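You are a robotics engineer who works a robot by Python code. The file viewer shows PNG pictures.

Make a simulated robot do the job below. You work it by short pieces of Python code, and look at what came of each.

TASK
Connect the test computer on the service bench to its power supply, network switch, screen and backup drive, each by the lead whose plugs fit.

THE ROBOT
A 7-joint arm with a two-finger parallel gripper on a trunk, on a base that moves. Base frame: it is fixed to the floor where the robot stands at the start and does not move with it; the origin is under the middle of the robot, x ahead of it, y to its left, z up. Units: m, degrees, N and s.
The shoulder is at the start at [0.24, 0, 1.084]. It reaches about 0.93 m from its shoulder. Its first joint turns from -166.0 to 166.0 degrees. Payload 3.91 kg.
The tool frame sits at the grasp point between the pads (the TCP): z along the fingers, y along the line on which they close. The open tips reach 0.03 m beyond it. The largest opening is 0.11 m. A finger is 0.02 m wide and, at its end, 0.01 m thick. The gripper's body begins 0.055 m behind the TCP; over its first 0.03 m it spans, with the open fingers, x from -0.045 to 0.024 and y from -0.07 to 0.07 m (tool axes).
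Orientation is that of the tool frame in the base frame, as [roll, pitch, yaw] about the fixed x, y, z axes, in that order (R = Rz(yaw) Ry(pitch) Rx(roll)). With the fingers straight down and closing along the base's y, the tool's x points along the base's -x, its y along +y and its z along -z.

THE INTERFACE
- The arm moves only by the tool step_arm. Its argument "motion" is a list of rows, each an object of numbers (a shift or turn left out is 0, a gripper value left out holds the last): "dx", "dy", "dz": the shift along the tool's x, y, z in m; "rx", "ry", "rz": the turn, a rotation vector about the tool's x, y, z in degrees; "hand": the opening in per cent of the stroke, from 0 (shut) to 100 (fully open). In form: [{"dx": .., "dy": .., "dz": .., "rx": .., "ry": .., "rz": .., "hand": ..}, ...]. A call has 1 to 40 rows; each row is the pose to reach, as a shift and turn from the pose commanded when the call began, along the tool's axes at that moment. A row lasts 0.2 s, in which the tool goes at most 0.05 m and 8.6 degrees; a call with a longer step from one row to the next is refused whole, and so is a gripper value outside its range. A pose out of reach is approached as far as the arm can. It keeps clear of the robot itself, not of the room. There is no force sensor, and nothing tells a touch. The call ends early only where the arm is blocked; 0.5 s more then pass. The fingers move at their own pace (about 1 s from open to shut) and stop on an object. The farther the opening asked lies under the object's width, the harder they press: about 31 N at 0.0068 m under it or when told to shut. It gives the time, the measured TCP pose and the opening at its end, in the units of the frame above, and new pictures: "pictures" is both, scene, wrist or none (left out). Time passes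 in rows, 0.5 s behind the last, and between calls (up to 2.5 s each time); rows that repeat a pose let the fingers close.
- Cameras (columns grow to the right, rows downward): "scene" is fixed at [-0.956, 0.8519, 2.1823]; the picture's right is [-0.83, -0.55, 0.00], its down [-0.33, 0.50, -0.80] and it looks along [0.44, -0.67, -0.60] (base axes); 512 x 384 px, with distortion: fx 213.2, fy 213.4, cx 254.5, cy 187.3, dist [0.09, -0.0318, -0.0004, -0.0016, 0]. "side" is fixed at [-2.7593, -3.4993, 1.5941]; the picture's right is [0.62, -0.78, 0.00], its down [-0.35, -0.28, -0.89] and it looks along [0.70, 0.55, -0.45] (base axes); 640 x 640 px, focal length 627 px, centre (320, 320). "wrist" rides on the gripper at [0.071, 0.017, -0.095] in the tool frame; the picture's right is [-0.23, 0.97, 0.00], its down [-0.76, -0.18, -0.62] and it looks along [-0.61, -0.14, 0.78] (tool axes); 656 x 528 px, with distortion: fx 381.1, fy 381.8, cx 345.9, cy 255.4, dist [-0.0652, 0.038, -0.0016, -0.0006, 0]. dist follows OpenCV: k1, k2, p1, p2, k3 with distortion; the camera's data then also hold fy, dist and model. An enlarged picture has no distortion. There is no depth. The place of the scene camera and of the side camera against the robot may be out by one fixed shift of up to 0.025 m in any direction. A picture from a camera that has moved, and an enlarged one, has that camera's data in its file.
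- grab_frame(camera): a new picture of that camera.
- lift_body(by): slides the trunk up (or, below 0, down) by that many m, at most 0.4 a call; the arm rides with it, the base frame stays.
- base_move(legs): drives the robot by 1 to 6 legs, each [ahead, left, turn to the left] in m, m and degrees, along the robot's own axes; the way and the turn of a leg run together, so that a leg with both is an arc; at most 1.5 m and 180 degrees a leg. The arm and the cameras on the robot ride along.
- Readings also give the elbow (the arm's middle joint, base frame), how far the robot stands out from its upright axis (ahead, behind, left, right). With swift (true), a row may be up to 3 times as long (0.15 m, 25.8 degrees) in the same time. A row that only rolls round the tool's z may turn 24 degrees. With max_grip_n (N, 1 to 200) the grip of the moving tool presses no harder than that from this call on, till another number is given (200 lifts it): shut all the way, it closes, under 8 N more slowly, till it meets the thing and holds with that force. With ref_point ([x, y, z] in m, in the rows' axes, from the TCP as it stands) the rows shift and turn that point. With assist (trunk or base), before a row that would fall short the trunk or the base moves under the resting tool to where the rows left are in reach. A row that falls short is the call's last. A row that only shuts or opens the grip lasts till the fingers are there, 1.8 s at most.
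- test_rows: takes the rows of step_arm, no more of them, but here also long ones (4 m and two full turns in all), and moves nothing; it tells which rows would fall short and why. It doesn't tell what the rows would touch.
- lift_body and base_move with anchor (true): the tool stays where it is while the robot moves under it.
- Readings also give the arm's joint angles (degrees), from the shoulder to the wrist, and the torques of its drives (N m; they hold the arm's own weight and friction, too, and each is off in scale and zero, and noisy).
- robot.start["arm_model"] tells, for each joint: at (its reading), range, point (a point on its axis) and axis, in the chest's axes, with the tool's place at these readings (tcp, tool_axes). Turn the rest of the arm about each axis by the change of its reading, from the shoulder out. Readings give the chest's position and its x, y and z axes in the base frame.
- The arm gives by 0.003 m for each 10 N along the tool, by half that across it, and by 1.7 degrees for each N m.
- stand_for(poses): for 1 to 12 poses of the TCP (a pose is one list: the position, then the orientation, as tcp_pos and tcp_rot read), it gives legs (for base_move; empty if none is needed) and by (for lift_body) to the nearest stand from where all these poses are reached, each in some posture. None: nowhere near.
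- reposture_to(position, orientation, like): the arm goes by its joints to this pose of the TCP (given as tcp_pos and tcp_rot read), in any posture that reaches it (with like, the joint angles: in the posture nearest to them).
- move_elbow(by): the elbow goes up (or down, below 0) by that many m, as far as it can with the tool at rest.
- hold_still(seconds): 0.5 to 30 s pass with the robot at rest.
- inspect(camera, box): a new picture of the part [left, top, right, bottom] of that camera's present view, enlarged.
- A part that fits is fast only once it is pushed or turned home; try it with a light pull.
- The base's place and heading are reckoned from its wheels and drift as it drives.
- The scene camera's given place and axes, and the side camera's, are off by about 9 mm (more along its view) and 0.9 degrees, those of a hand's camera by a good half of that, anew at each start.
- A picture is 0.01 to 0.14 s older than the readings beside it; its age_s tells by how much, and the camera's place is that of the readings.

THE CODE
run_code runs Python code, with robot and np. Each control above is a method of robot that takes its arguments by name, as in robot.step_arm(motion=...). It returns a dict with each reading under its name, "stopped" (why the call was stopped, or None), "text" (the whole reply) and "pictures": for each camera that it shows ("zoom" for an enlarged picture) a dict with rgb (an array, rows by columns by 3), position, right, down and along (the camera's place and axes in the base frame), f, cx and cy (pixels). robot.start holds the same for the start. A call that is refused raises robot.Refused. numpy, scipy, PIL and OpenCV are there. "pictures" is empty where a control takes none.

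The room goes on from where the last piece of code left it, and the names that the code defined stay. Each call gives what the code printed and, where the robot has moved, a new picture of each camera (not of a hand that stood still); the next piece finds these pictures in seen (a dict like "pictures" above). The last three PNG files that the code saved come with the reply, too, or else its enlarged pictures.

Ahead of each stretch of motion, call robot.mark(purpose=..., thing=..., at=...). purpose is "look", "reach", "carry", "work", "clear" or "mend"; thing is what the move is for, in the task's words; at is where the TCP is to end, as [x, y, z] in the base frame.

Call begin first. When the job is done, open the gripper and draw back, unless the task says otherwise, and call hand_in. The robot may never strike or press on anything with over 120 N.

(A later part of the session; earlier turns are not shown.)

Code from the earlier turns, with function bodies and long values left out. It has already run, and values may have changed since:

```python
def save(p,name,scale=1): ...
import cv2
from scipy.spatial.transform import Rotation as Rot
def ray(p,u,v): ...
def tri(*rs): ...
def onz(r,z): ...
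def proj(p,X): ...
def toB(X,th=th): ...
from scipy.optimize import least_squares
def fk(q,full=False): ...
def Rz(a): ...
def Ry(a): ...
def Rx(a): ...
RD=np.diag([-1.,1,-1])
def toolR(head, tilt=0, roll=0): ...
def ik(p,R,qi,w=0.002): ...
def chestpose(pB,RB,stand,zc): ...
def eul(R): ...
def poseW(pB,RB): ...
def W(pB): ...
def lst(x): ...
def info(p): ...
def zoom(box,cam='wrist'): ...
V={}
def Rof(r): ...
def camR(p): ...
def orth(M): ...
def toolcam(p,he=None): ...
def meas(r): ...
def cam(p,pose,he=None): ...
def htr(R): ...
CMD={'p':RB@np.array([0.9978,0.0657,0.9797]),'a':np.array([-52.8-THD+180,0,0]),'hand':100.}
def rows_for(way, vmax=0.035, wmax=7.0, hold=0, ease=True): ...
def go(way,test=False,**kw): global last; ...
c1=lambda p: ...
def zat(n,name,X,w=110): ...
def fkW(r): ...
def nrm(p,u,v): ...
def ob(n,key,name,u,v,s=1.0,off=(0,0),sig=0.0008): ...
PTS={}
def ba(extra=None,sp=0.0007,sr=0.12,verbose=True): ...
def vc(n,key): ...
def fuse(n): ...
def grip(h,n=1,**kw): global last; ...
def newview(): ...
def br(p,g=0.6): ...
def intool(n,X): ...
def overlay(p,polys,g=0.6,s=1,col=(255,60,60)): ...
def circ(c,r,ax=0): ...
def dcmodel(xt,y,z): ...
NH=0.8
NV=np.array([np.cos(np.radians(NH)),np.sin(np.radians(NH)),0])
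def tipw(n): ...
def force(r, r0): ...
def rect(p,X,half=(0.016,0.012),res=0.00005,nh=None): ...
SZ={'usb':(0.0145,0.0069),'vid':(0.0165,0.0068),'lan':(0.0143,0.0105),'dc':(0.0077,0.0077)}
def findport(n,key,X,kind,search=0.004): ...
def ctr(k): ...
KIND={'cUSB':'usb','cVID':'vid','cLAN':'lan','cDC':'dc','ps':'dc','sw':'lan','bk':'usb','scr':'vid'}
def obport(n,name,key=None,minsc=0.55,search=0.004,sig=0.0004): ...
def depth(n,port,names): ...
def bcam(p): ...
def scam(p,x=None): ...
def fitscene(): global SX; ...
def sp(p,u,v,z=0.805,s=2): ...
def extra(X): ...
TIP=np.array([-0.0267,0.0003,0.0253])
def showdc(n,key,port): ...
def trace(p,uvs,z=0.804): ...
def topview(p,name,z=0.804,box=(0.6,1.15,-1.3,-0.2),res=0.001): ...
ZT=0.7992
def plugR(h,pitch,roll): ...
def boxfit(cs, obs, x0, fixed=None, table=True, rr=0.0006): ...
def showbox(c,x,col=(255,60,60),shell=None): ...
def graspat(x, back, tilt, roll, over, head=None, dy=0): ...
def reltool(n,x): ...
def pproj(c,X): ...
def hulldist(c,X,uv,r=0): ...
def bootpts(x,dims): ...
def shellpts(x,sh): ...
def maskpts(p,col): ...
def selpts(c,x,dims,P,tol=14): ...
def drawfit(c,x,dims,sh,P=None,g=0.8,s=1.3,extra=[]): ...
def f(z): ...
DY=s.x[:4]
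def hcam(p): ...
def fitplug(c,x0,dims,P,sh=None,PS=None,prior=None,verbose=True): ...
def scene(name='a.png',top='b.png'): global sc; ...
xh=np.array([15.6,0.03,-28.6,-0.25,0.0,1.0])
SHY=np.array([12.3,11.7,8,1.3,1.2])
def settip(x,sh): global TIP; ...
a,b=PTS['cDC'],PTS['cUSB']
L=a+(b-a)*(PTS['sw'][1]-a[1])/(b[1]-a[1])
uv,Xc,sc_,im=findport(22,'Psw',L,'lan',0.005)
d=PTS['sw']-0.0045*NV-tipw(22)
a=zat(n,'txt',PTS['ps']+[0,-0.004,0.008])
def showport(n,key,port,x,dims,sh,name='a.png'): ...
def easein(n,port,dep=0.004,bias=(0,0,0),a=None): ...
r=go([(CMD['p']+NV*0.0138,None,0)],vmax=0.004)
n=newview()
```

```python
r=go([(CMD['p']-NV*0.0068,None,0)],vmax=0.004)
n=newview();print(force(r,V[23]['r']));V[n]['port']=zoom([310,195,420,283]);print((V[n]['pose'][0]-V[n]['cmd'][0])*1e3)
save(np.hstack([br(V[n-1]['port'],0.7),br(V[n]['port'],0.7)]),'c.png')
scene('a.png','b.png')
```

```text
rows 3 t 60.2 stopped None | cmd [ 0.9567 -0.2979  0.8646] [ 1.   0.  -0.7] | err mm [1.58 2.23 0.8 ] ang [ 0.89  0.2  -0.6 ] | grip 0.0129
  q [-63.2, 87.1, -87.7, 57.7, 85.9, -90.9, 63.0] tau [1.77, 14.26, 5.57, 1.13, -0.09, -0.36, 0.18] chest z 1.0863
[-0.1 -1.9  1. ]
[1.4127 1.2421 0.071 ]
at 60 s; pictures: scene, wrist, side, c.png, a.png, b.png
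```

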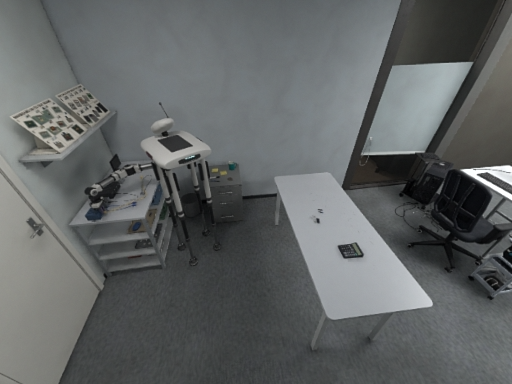

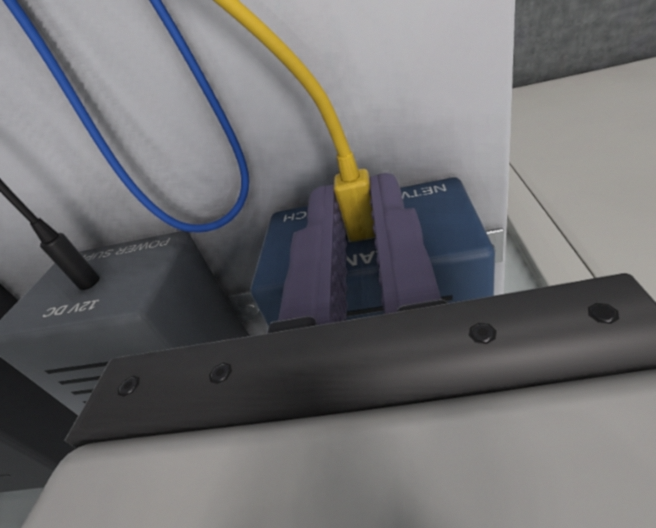

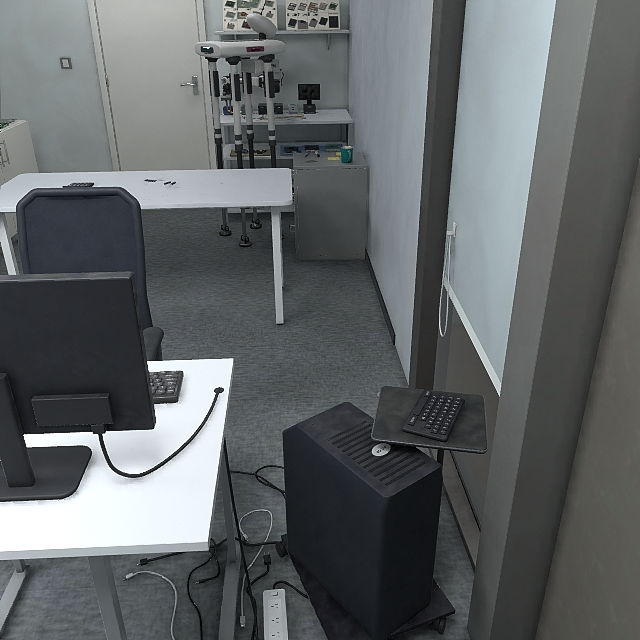

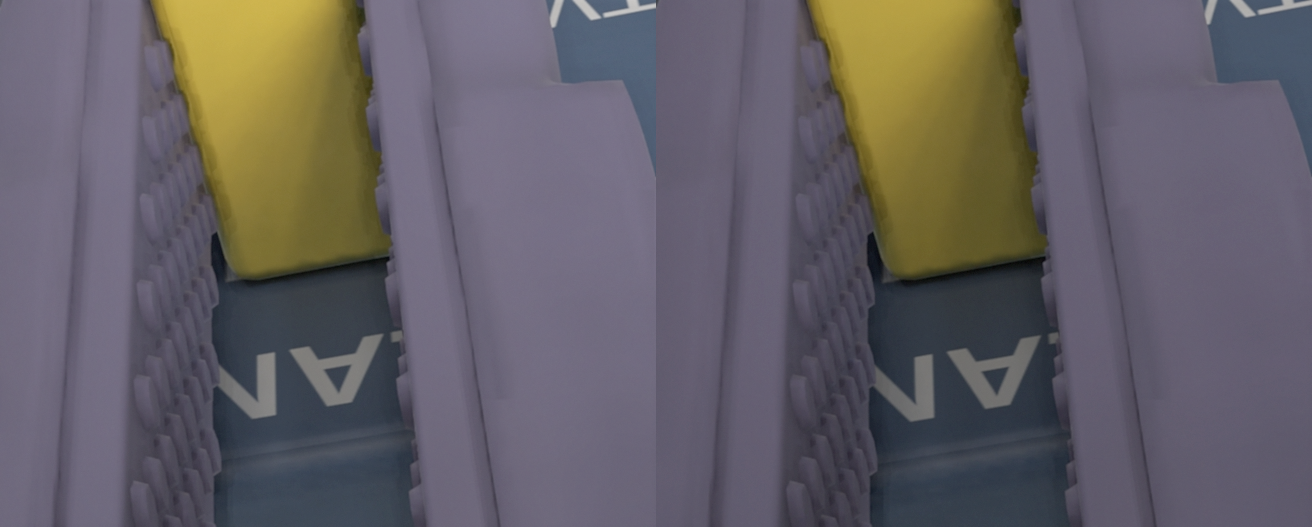

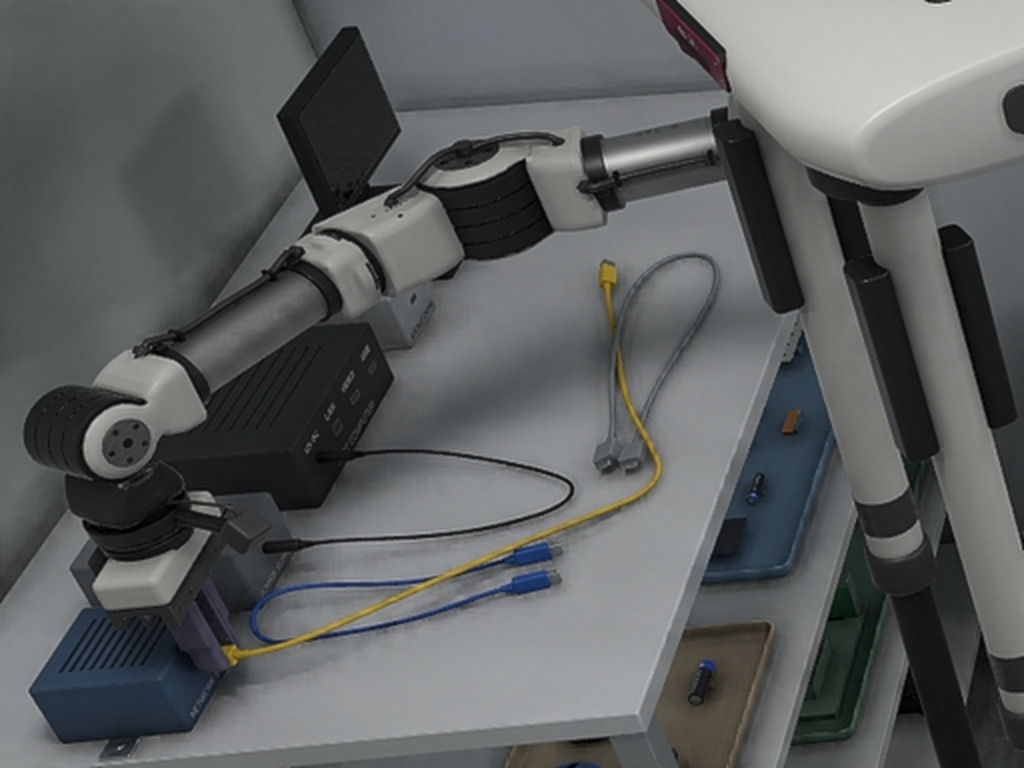

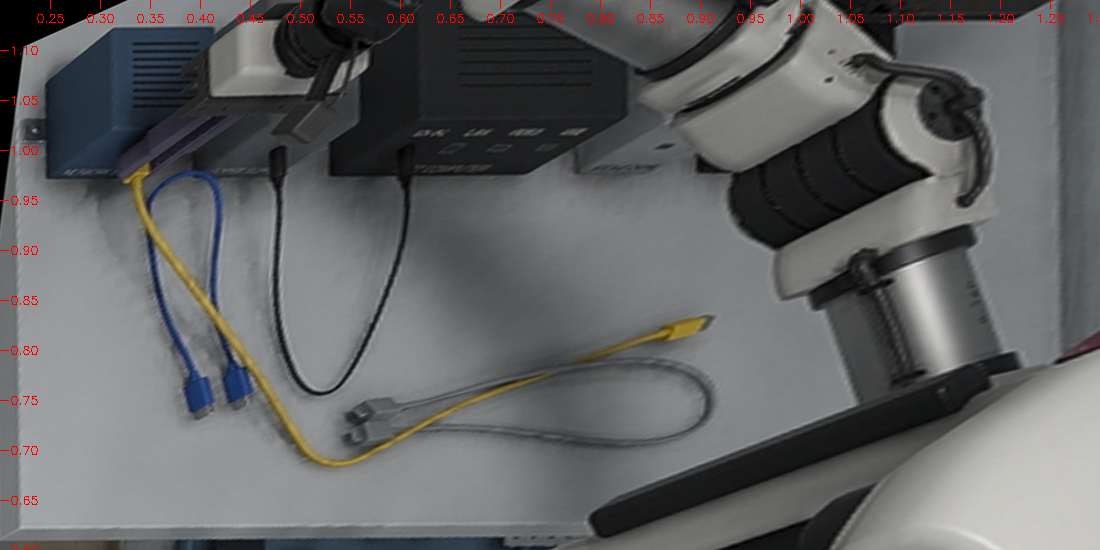

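```python
a=robot.inspect(camera='scene',box=[138,174,152,198])['pictures']['zoom'];print(info(a));save(a,'a.png',2.4)
topview(scam(a),'c.png',box=(0.64,0.9,-0.98,-0.48),res=0.0004)
b=robot.inspect(camera='side',box=[245,102,285,132])['pictures']['zoom'];save(b,'b.png',1.8)
```

```text
{'position': array([-0.9559,  0.8519,  2.1823]), 'right': array([-0.8348, -0.5506,  0.    ]), 'down': array([-0.3317,  0.503 , -0.7981]), 'along': array([ 0.4394, -0.6662, -0.6025]), 'f': 3438.8, 'cx': 1982.0, 'cy': 212.4, 'age_s': 0.108, 'rgb': (384, 512, 3)}
at 60 s; pictures: a.png, c.png, b.png
```

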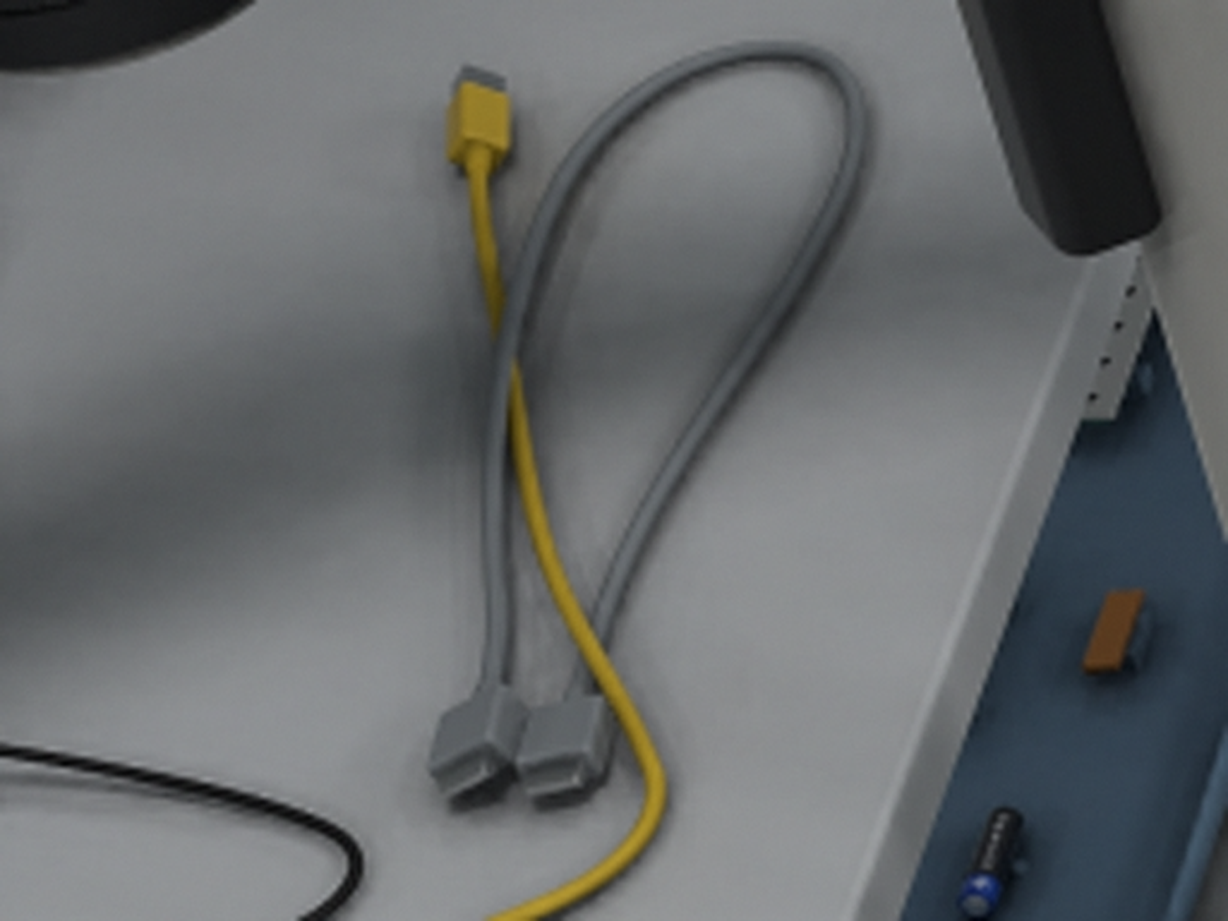

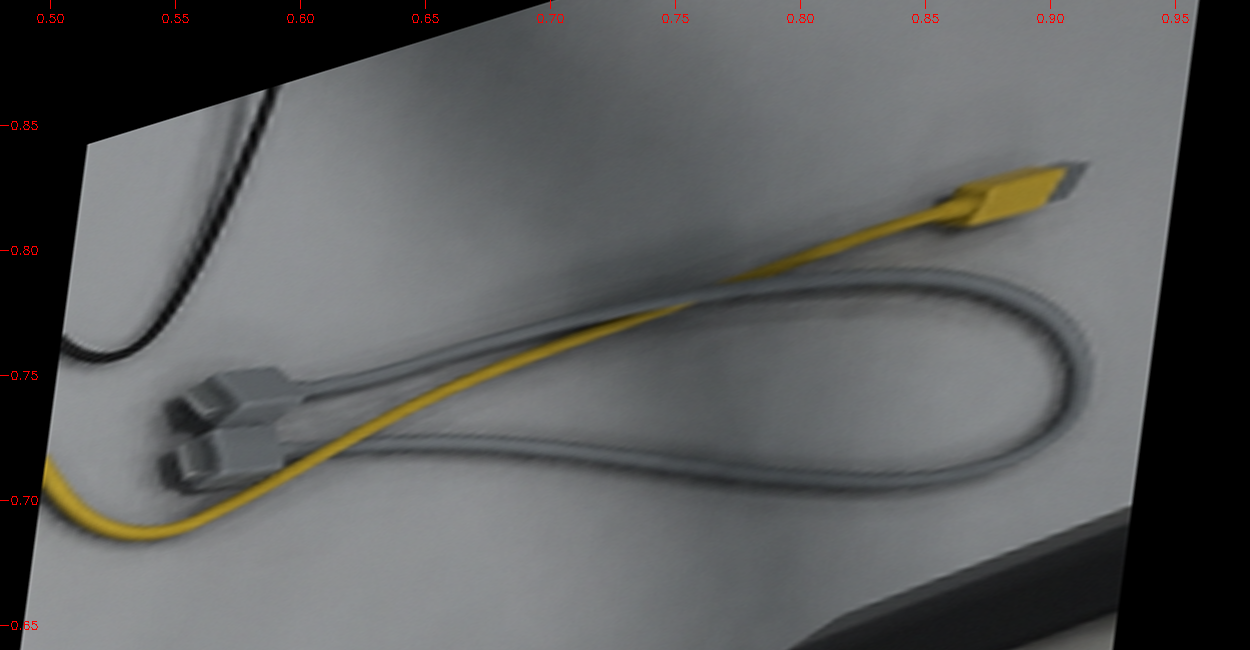

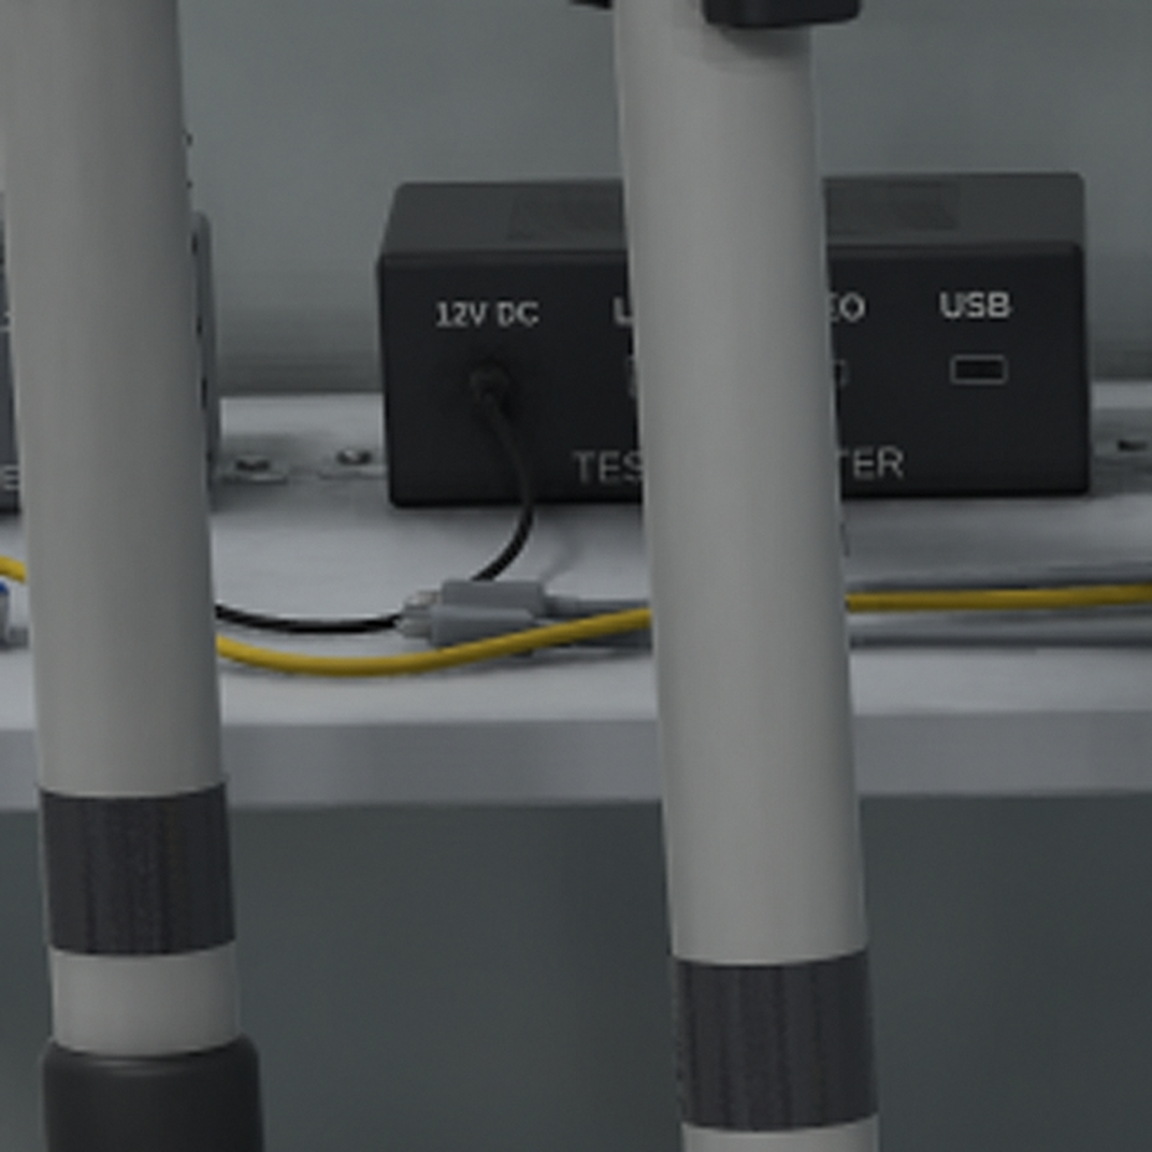

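```python
A_=sp(a,478,738,0.809,2.4);B_=sp(a,567,738,0.807,2.4);print(A_,B_,sp(a,470,782,0.809,2.4),sp(a,497,680,0.808,2.4),sp(a,497,600,0.806,2.4))
robot.mark(purpose='clear',thing='network plug in the switch',at=lst(W(CMD['p']+[-0.005,0,0.03])))
r=go([(CMD['p']+NV*0.0015+[0,0.001,0],None,26)],hold=1)
robot.mark(purpose='reach',thing='screen lead, plug for the screen',at=lst(W(A_+[0.008,0,0.026])))
ag=(102,0,18);Rg=toolR(*ag);pg=A_-Rg@[0,0,0.03+0.04]
way=[(CMD['p']+[-0.006,0,0.028],(1,0,0),26),((0.87,-0.40,0.915),(45,0,5),28),(pg+[0.015,0.03,0.02],(92,0,15),30),(pg,ag,30)]
go(way,test=True)
r=go(way,vmax=0.04,hold=1)
n=newview()
a1=zat(n,'A',A_+[0,0.003,0],165);b1=zat(n,'B',B_+[0,0.003,0],165)
save(np.hstack([br(a1,0.9),br(b1,0.9)]),'a.png',1.3)
```

```text
[ 0.7381 -0.5714  0.809 ] [ 0.716  -0.5711  0.807 ] [ 0.735  -0.5522  0.809 ] [ 0.7407 -0.5983  0.808 ] [ 0.7518 -0.6379  0.806 ]
rows 3 t 61.1 stopped None | cmd [ 0.9582 -0.2969  0.8646] [ 1.   0.  -0.7] | err mm [ 0.26 -1.33 -0.9 ] ang [ 0.89  0.2  -0.5 ] | grip 0.029
  q [-63.2, 87.1, -87.7, 57.8, 85.8, -90.8, 63.0] tau [0.3, 14.13, 5.74, 1.44, 0.26, -0.05, 0.08] chest z 1.0863
19 every row is in reach
rows 20 t 65.3 stopped None | cmd [ 0.7593 -0.5669  0.8756] [102.   0.  18.] | err mm [ 1.09 -0.51  0.43] ang [102.09  -0.1   18.  ] | grip 0.0329
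  q [-14.3, 87.7, -90.8, 119.0, 103.8, -98.1, -24.4] tau [-0.07, 9.42, 6.41, 0.9, 0.69, -0.21, 0.08] chest z 1.0833
at 65 s; pictures: scene, wrist, side, a.png
```

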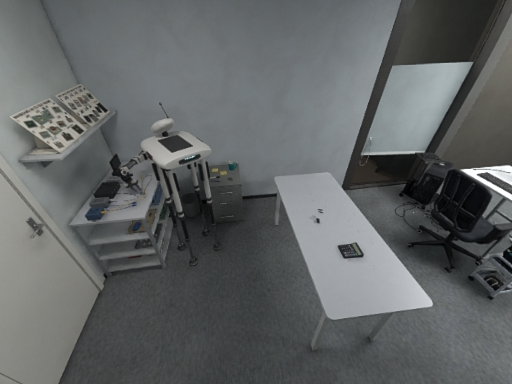

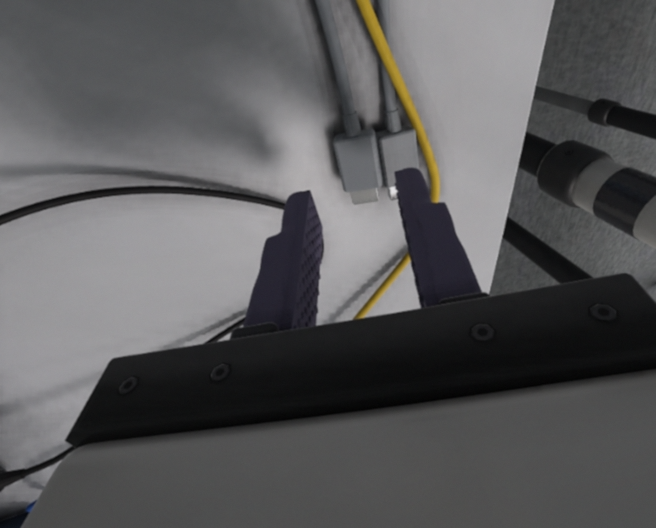

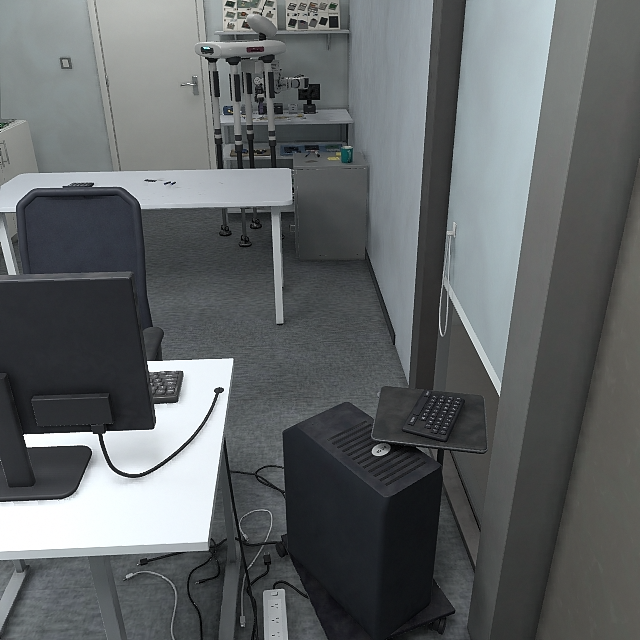

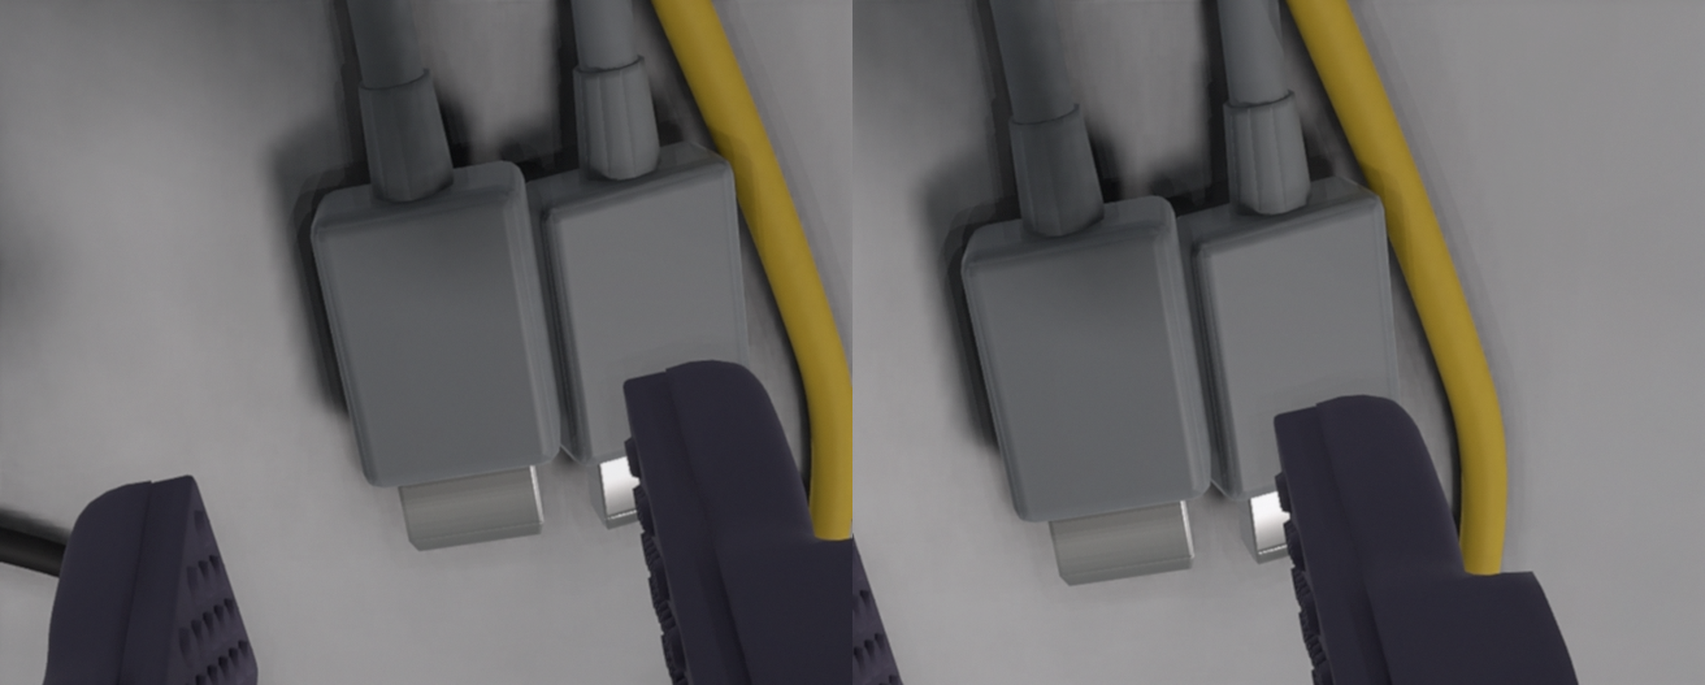

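```python
c=vc(27,'A');print(n)
PA=np.array([(313,232),(319,206),(335,192),(365,186),(460,167),(500,161),(515,164),(525,185),(535,260),(548,360),(559,440),(555,457),(540,464),(470,474),(385,487),(366,478),(345,380),(325,290)])/1.3
SA=np.array([(399,490),(410,540),(419,550),(480,542),(538,534),(543,520),(538,470)])/1.3
PB=np.array([(530,182),(570,171),(665,147),(685,141),(712,150),(730,165),(738,250),(747,350),(562,448),(580,463),(595,460)])/1.3
SB=np.array([(590,470),(597,505),(611,528),(630,525)])/1.3
def f(z):
    d=np.r_[z[:3],1.8];sh=np.array([z[3],14,4.5,1.5,0.9]);xa,xb=z[4:10],z[10:16]
    r=[hulldist(c,bootpts(xa,d),PA,0.0018),hulldist(c,shellpts(xa,sh),SA),hulldist(c,bootpts(xb,d),PB,0.0018),hulldist(c,shellpts(xb,sh),SB)]
    r.append([(bootpts(x,d)[:,2].min()-0.0018-ZT)/0.0005 for x in(xa,xb)]+[xa[4]/3,xb[4]/3,(z[2]-10.5)/1])
    return np.concatenate(r)
s=least_squares(f,np.r_[30,20,10.5,9,735,-557,808,100,0,25,714,-557,806,98,0,10],loss='soft_l1');print(np.round(s.x,1),np.std(s.fun))
DG=np.r_[s.x[:3],1.8];SHG=np.array([s.x[3],14,4.5,1.5,0.9]);gA,gB=s.x[4:10],s.x[10:16]
save(np.hstack([drawfit(c,gA,DG,SHG,PA),drawfit(c,gB,DG,SHG,PB)]),'a.png')
```

```text
27
[  28.5   19.9    9.8    9.3  733.9 -555.5  807.5   99.1    1.1   20.7  711.9 -554.1  805.9   99.2    1.8    8.4] 0.7632290686386957
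at 65 s; pictures: a.png
```

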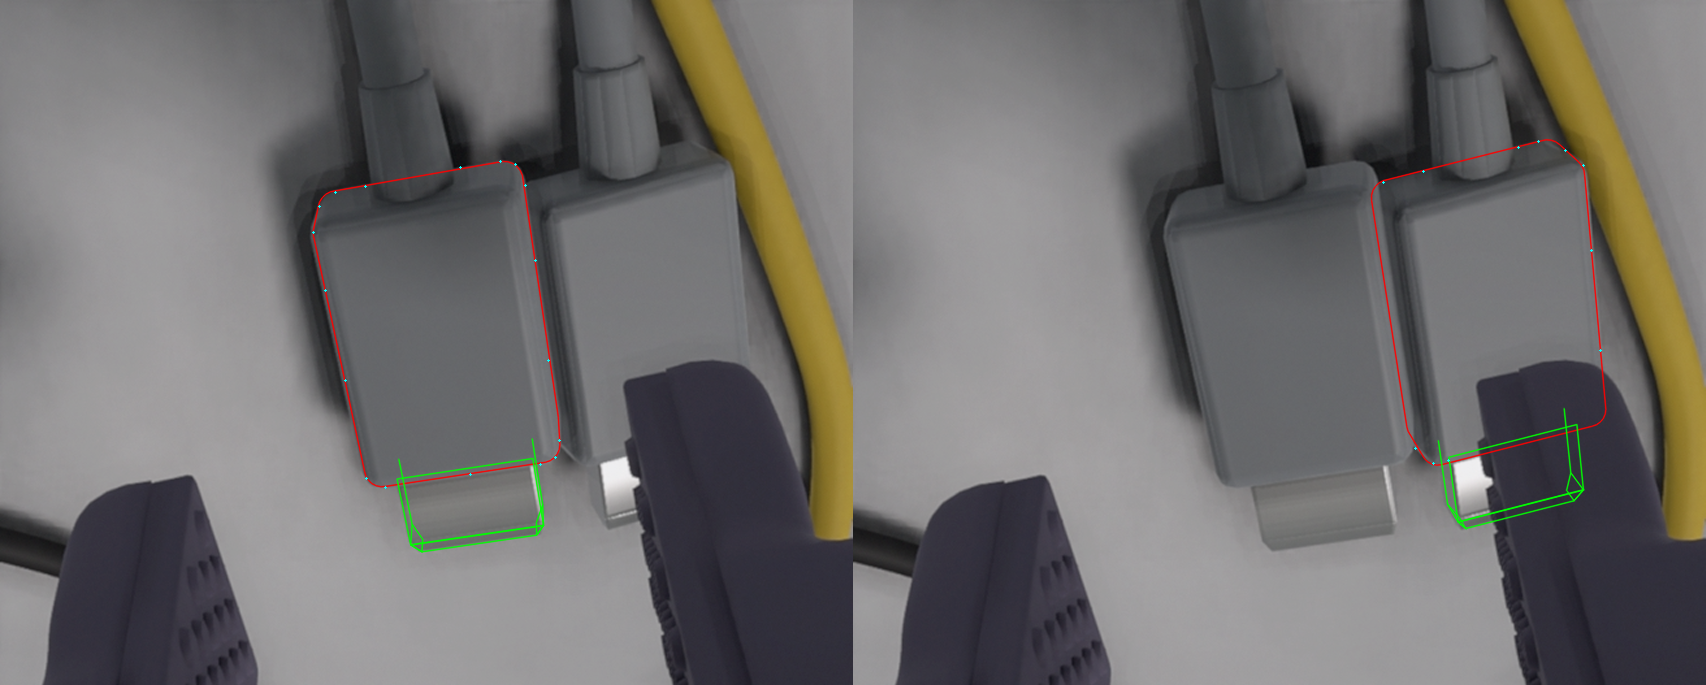

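```python
pg,ag=graspat(gA,0.0162,1.0,20,0.0008,head=99.4)
off=V[27]['pose'][0]-V[27]['cmd'][0];print(off)
pg=pg-off;Rg=toolR(*ag)
r=go([(pg-Rg[:,2]*0.018,ag,25),(pg,ag,24)],vmax=0.018,hold=1)
n=newview();print(force(r,V[27]['r']))
V[n]['h']=zoom([275,150,445,287]);c=vc(n,'h')
save(np.hstack([drawfit(c,gA,DG,SHG,None,0.9),(cv2.resize(br(V[n]['h'],0.9),None,fx=1.3,fy=1.3))]),'a.png');print(reltool(n,gA))
```

```text
[ 0.0006  0.0005 -0.0004]
rows 5 t 66.4 stopped None | cmd [ 0.7458 -0.5709  0.8351] [99.4  1.  20. ] | err mm [ 0.69 -0.3   1.33] ang [98.99  0.94 19.8 ] | grip 0.0272
  q [-12.4, 84.7, -95.4, 119.9, 101.3, -94.9, -22.9] tau [-0.57, 8.71, 5.85, 1.7, 0.4, 0.01, 0.12] chest z 1.0836
[-0.   0.9 -3.4]
(array([-16.6847,   0.0611,  30.9323]), array([0.1615, 0.0448, 1.0213]))
at 66 s; pictures: scene, wrist, side, a.png
```

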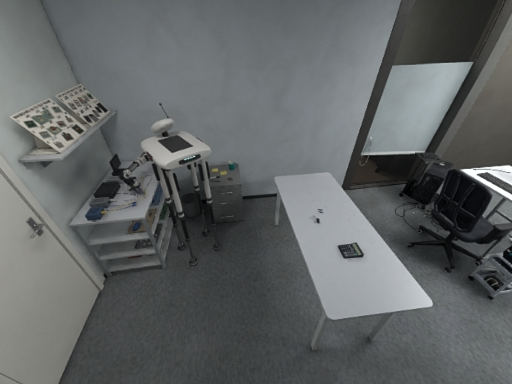

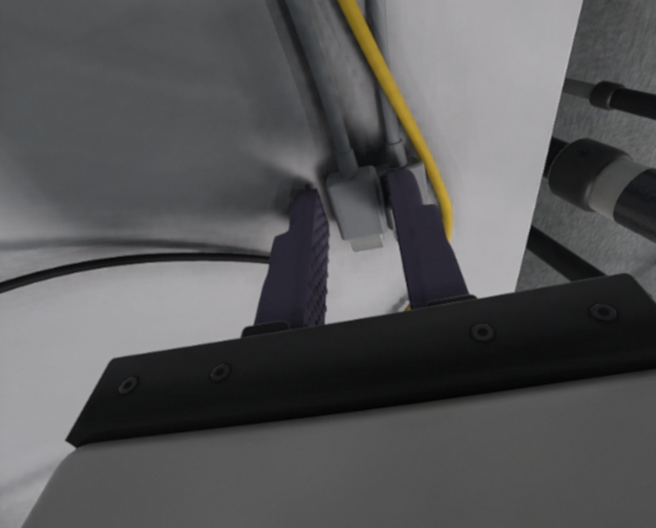

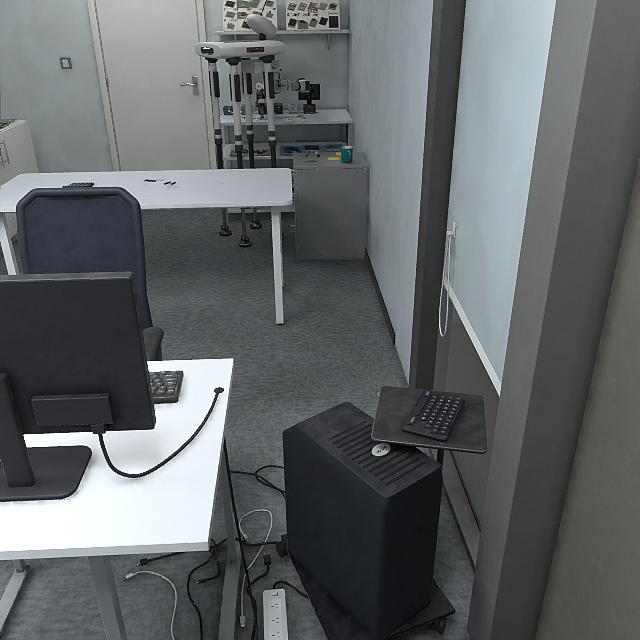

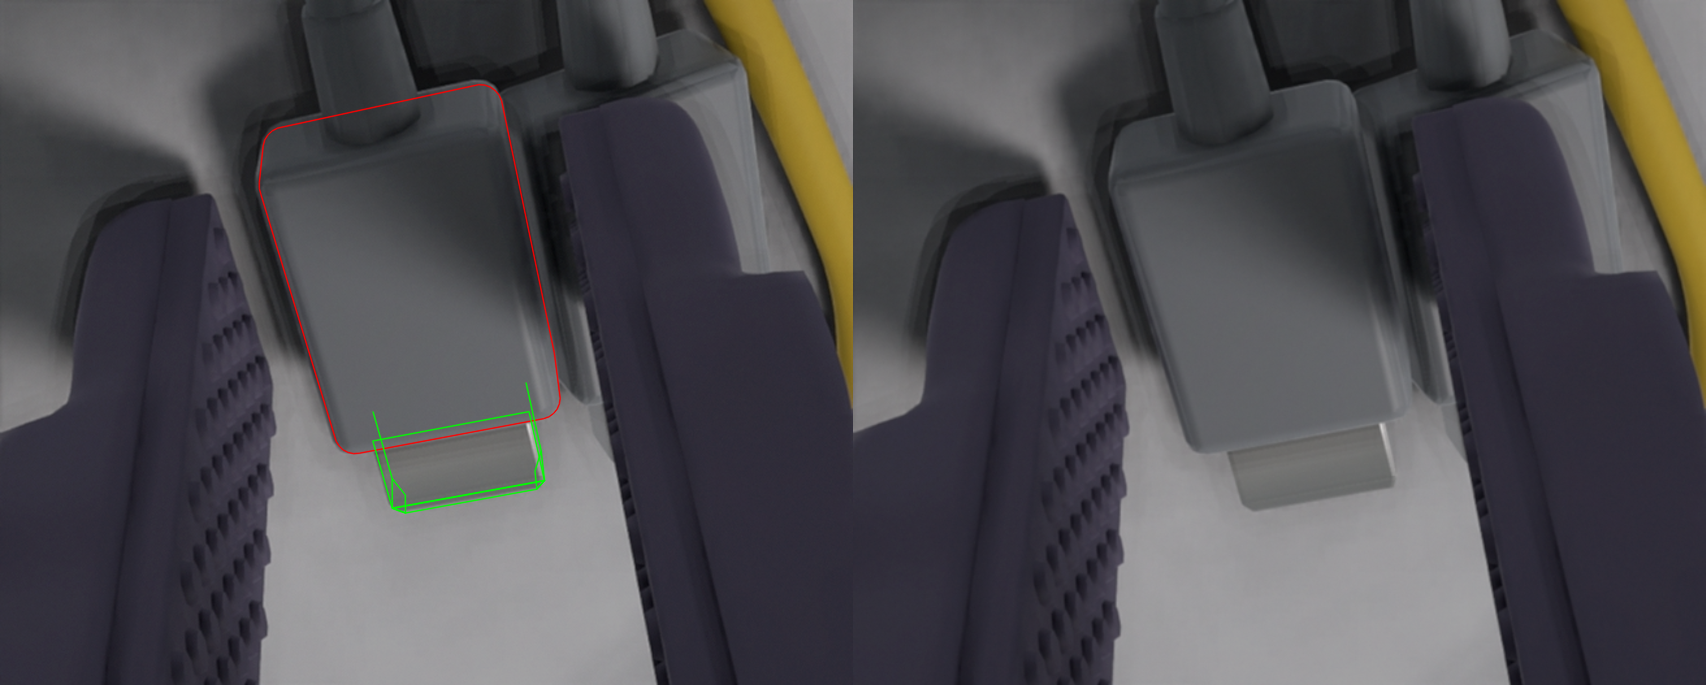

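```python
r=go([(CMD['p']+Rg[:,2]*0.0019,None,20.5)],ease=False)
r=grip(0)
n=newview();print(force(r,V[27]['r']))
V[n]['h']=zoom([285,150,435,270]);save(br(V[n]['h'],0.9),'a.png',1.5)
```

```text
rows 1 t 67.1 stopped None | cmd [ 0.7452 -0.5709  0.8333] [99.4  1.  20. ] | err mm [2.23 0.19 1.62] ang [99.09  0.85 19.4 ] | grip 0.0223
  q [-12.4, 84.7, -95.5, 120.2, 100.9, -94.8, -22.7] tau [-0.4, 7.55, 5.01, 2.31, 0.57, 0.07, 0.07] chest z 1.0835
t 68.0 grip 0.0188 None err [2.16 0.26 1.32] [99.09  0.85 19.8 ] tau [-0.39, 7.27, 4.7, 1.59, 0.67, 0.05, 0.1]
[-2.   1.3 -6.1]
at 68 s; pictures: scene, wrist, side, a.png
```

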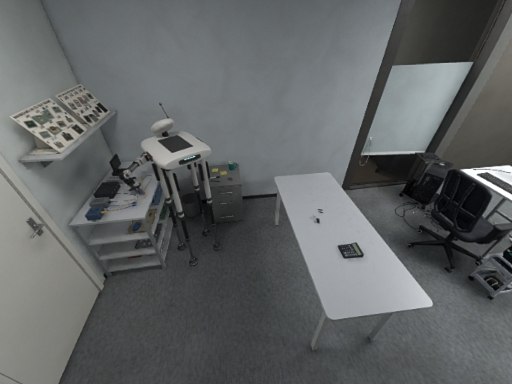

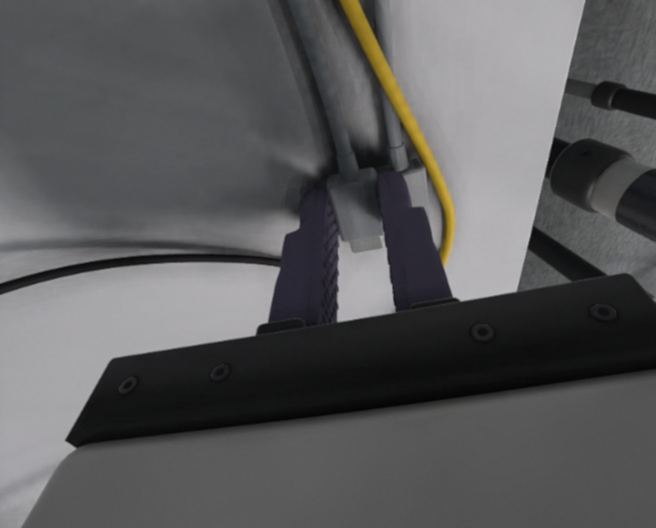

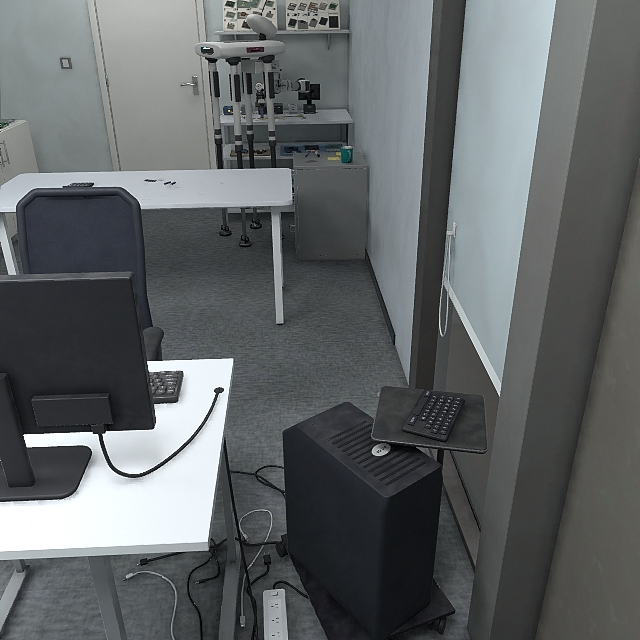

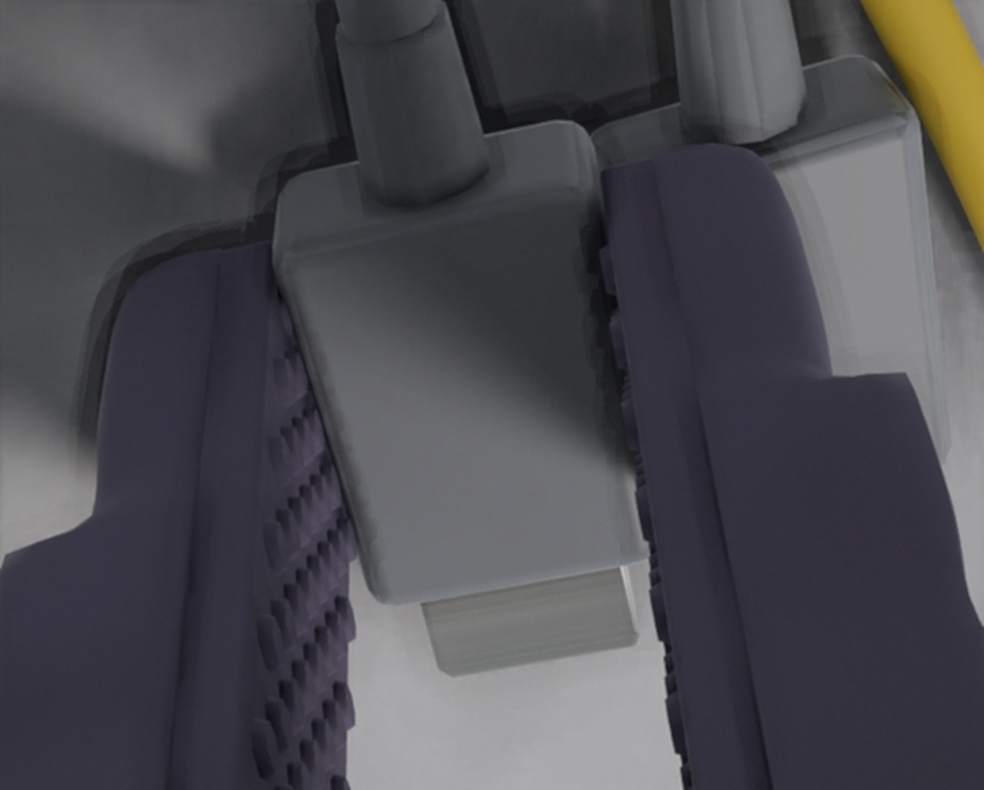

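```python
c=hcam(V[29]['h'])
PH=np.array([(274,250),(276,210),(283,186),(300,174),(345,164),(500,131),(555,121),(578,124),(594,145),(601,185),(357,545),(370,588),(388,604),(500,585),(600,568),(645,557)])/1.5
SHp=np.array([(421,605),(430,640),(439,668),(453,677),(540,661),(628,645),(639,636),(634,595),(628,570)])/1.5
xh=fitplug(c,[16.5,0,-30,0,0,1],DG,PH,SHG,SHp,prior={1:(0,0.4),3:(0,0.7),4:(0,2)})
save(drawfit(c,xh,DG,SHG,PH,0.9,1.5),'c.png')
settip(xh,SHG);print(TIP)
a_,b_=PTS['cDC'],PTS['cUSB'];L=a_+(b_-a_)*(PTS['scr'][1]-a_[1])/(b_[1]-a_[1]);print(L,PTS['scr']);PTS['scr']=L
tg=L-0.03*NV-toolR(NH)@TIP+[0,0.003,0.006];print(tg)
robot.mark(purpose='carry',thing='screen lead plug to the screen VIDEO port',at=lst(W(tg+[0.039,-0.003,-0.006])))
way=[(CMD['p']+[0.012,0,0.026],(97,1,15),0),((0.82,-0.62,0.90),(65,0,4),0),((0.885,-0.77,0.905),(30,0,0),0),((0.905,-0.90,0.89),(8,0,0),0),(tg,(NH,0,0),0)]
go(way,test=True)
r=go(way,vmax=0.032,hold=1)
n=newview();obport(n,'scr',search=0.006,minsc=0.45);obport(n,'bk',search=0.006,minsc=0.9)
scene('a.png','b.png')
```

```text
fit [ 15.98  -0.23 -29.31  -1.    -1.69  -0.48] sd [0.25 0.06 0.33 0.15 0.68 0.58] n 16 rms 0.65
[-0.0252 -0.0004  0.0296]
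[ 0.979  -0.9505  0.8348] [ 0.9795 -0.9505  0.8348]
[ 0.9237 -0.9479  0.8703]
20 every row is in reach
rows 22 t 72.9 stopped None | cmd [ 0.9237 -0.9479  0.8703] [0.8 0.  0. ] | err mm [ 0.19 -0.92  1.75] ang [ 0.79  0.2  -0.1 ] | grip 0.0188
  q [13.6, 90.2, -91.6, 85.2, 90.3, -88.3, 13.9] tau [0.33, 11.52, 7.22, 1.21, 0.15, -0.02, 0.09] chest z 1.0857
   30 scr score 0.88 off mm [ 0.03 -2.25 -1.2 ]
   30 bk score 0.53 off mm [ 0.02 -1.35 -1.85]
at 73 s; pictures: scene, wrist, side, c.png, a.png, b.png
```

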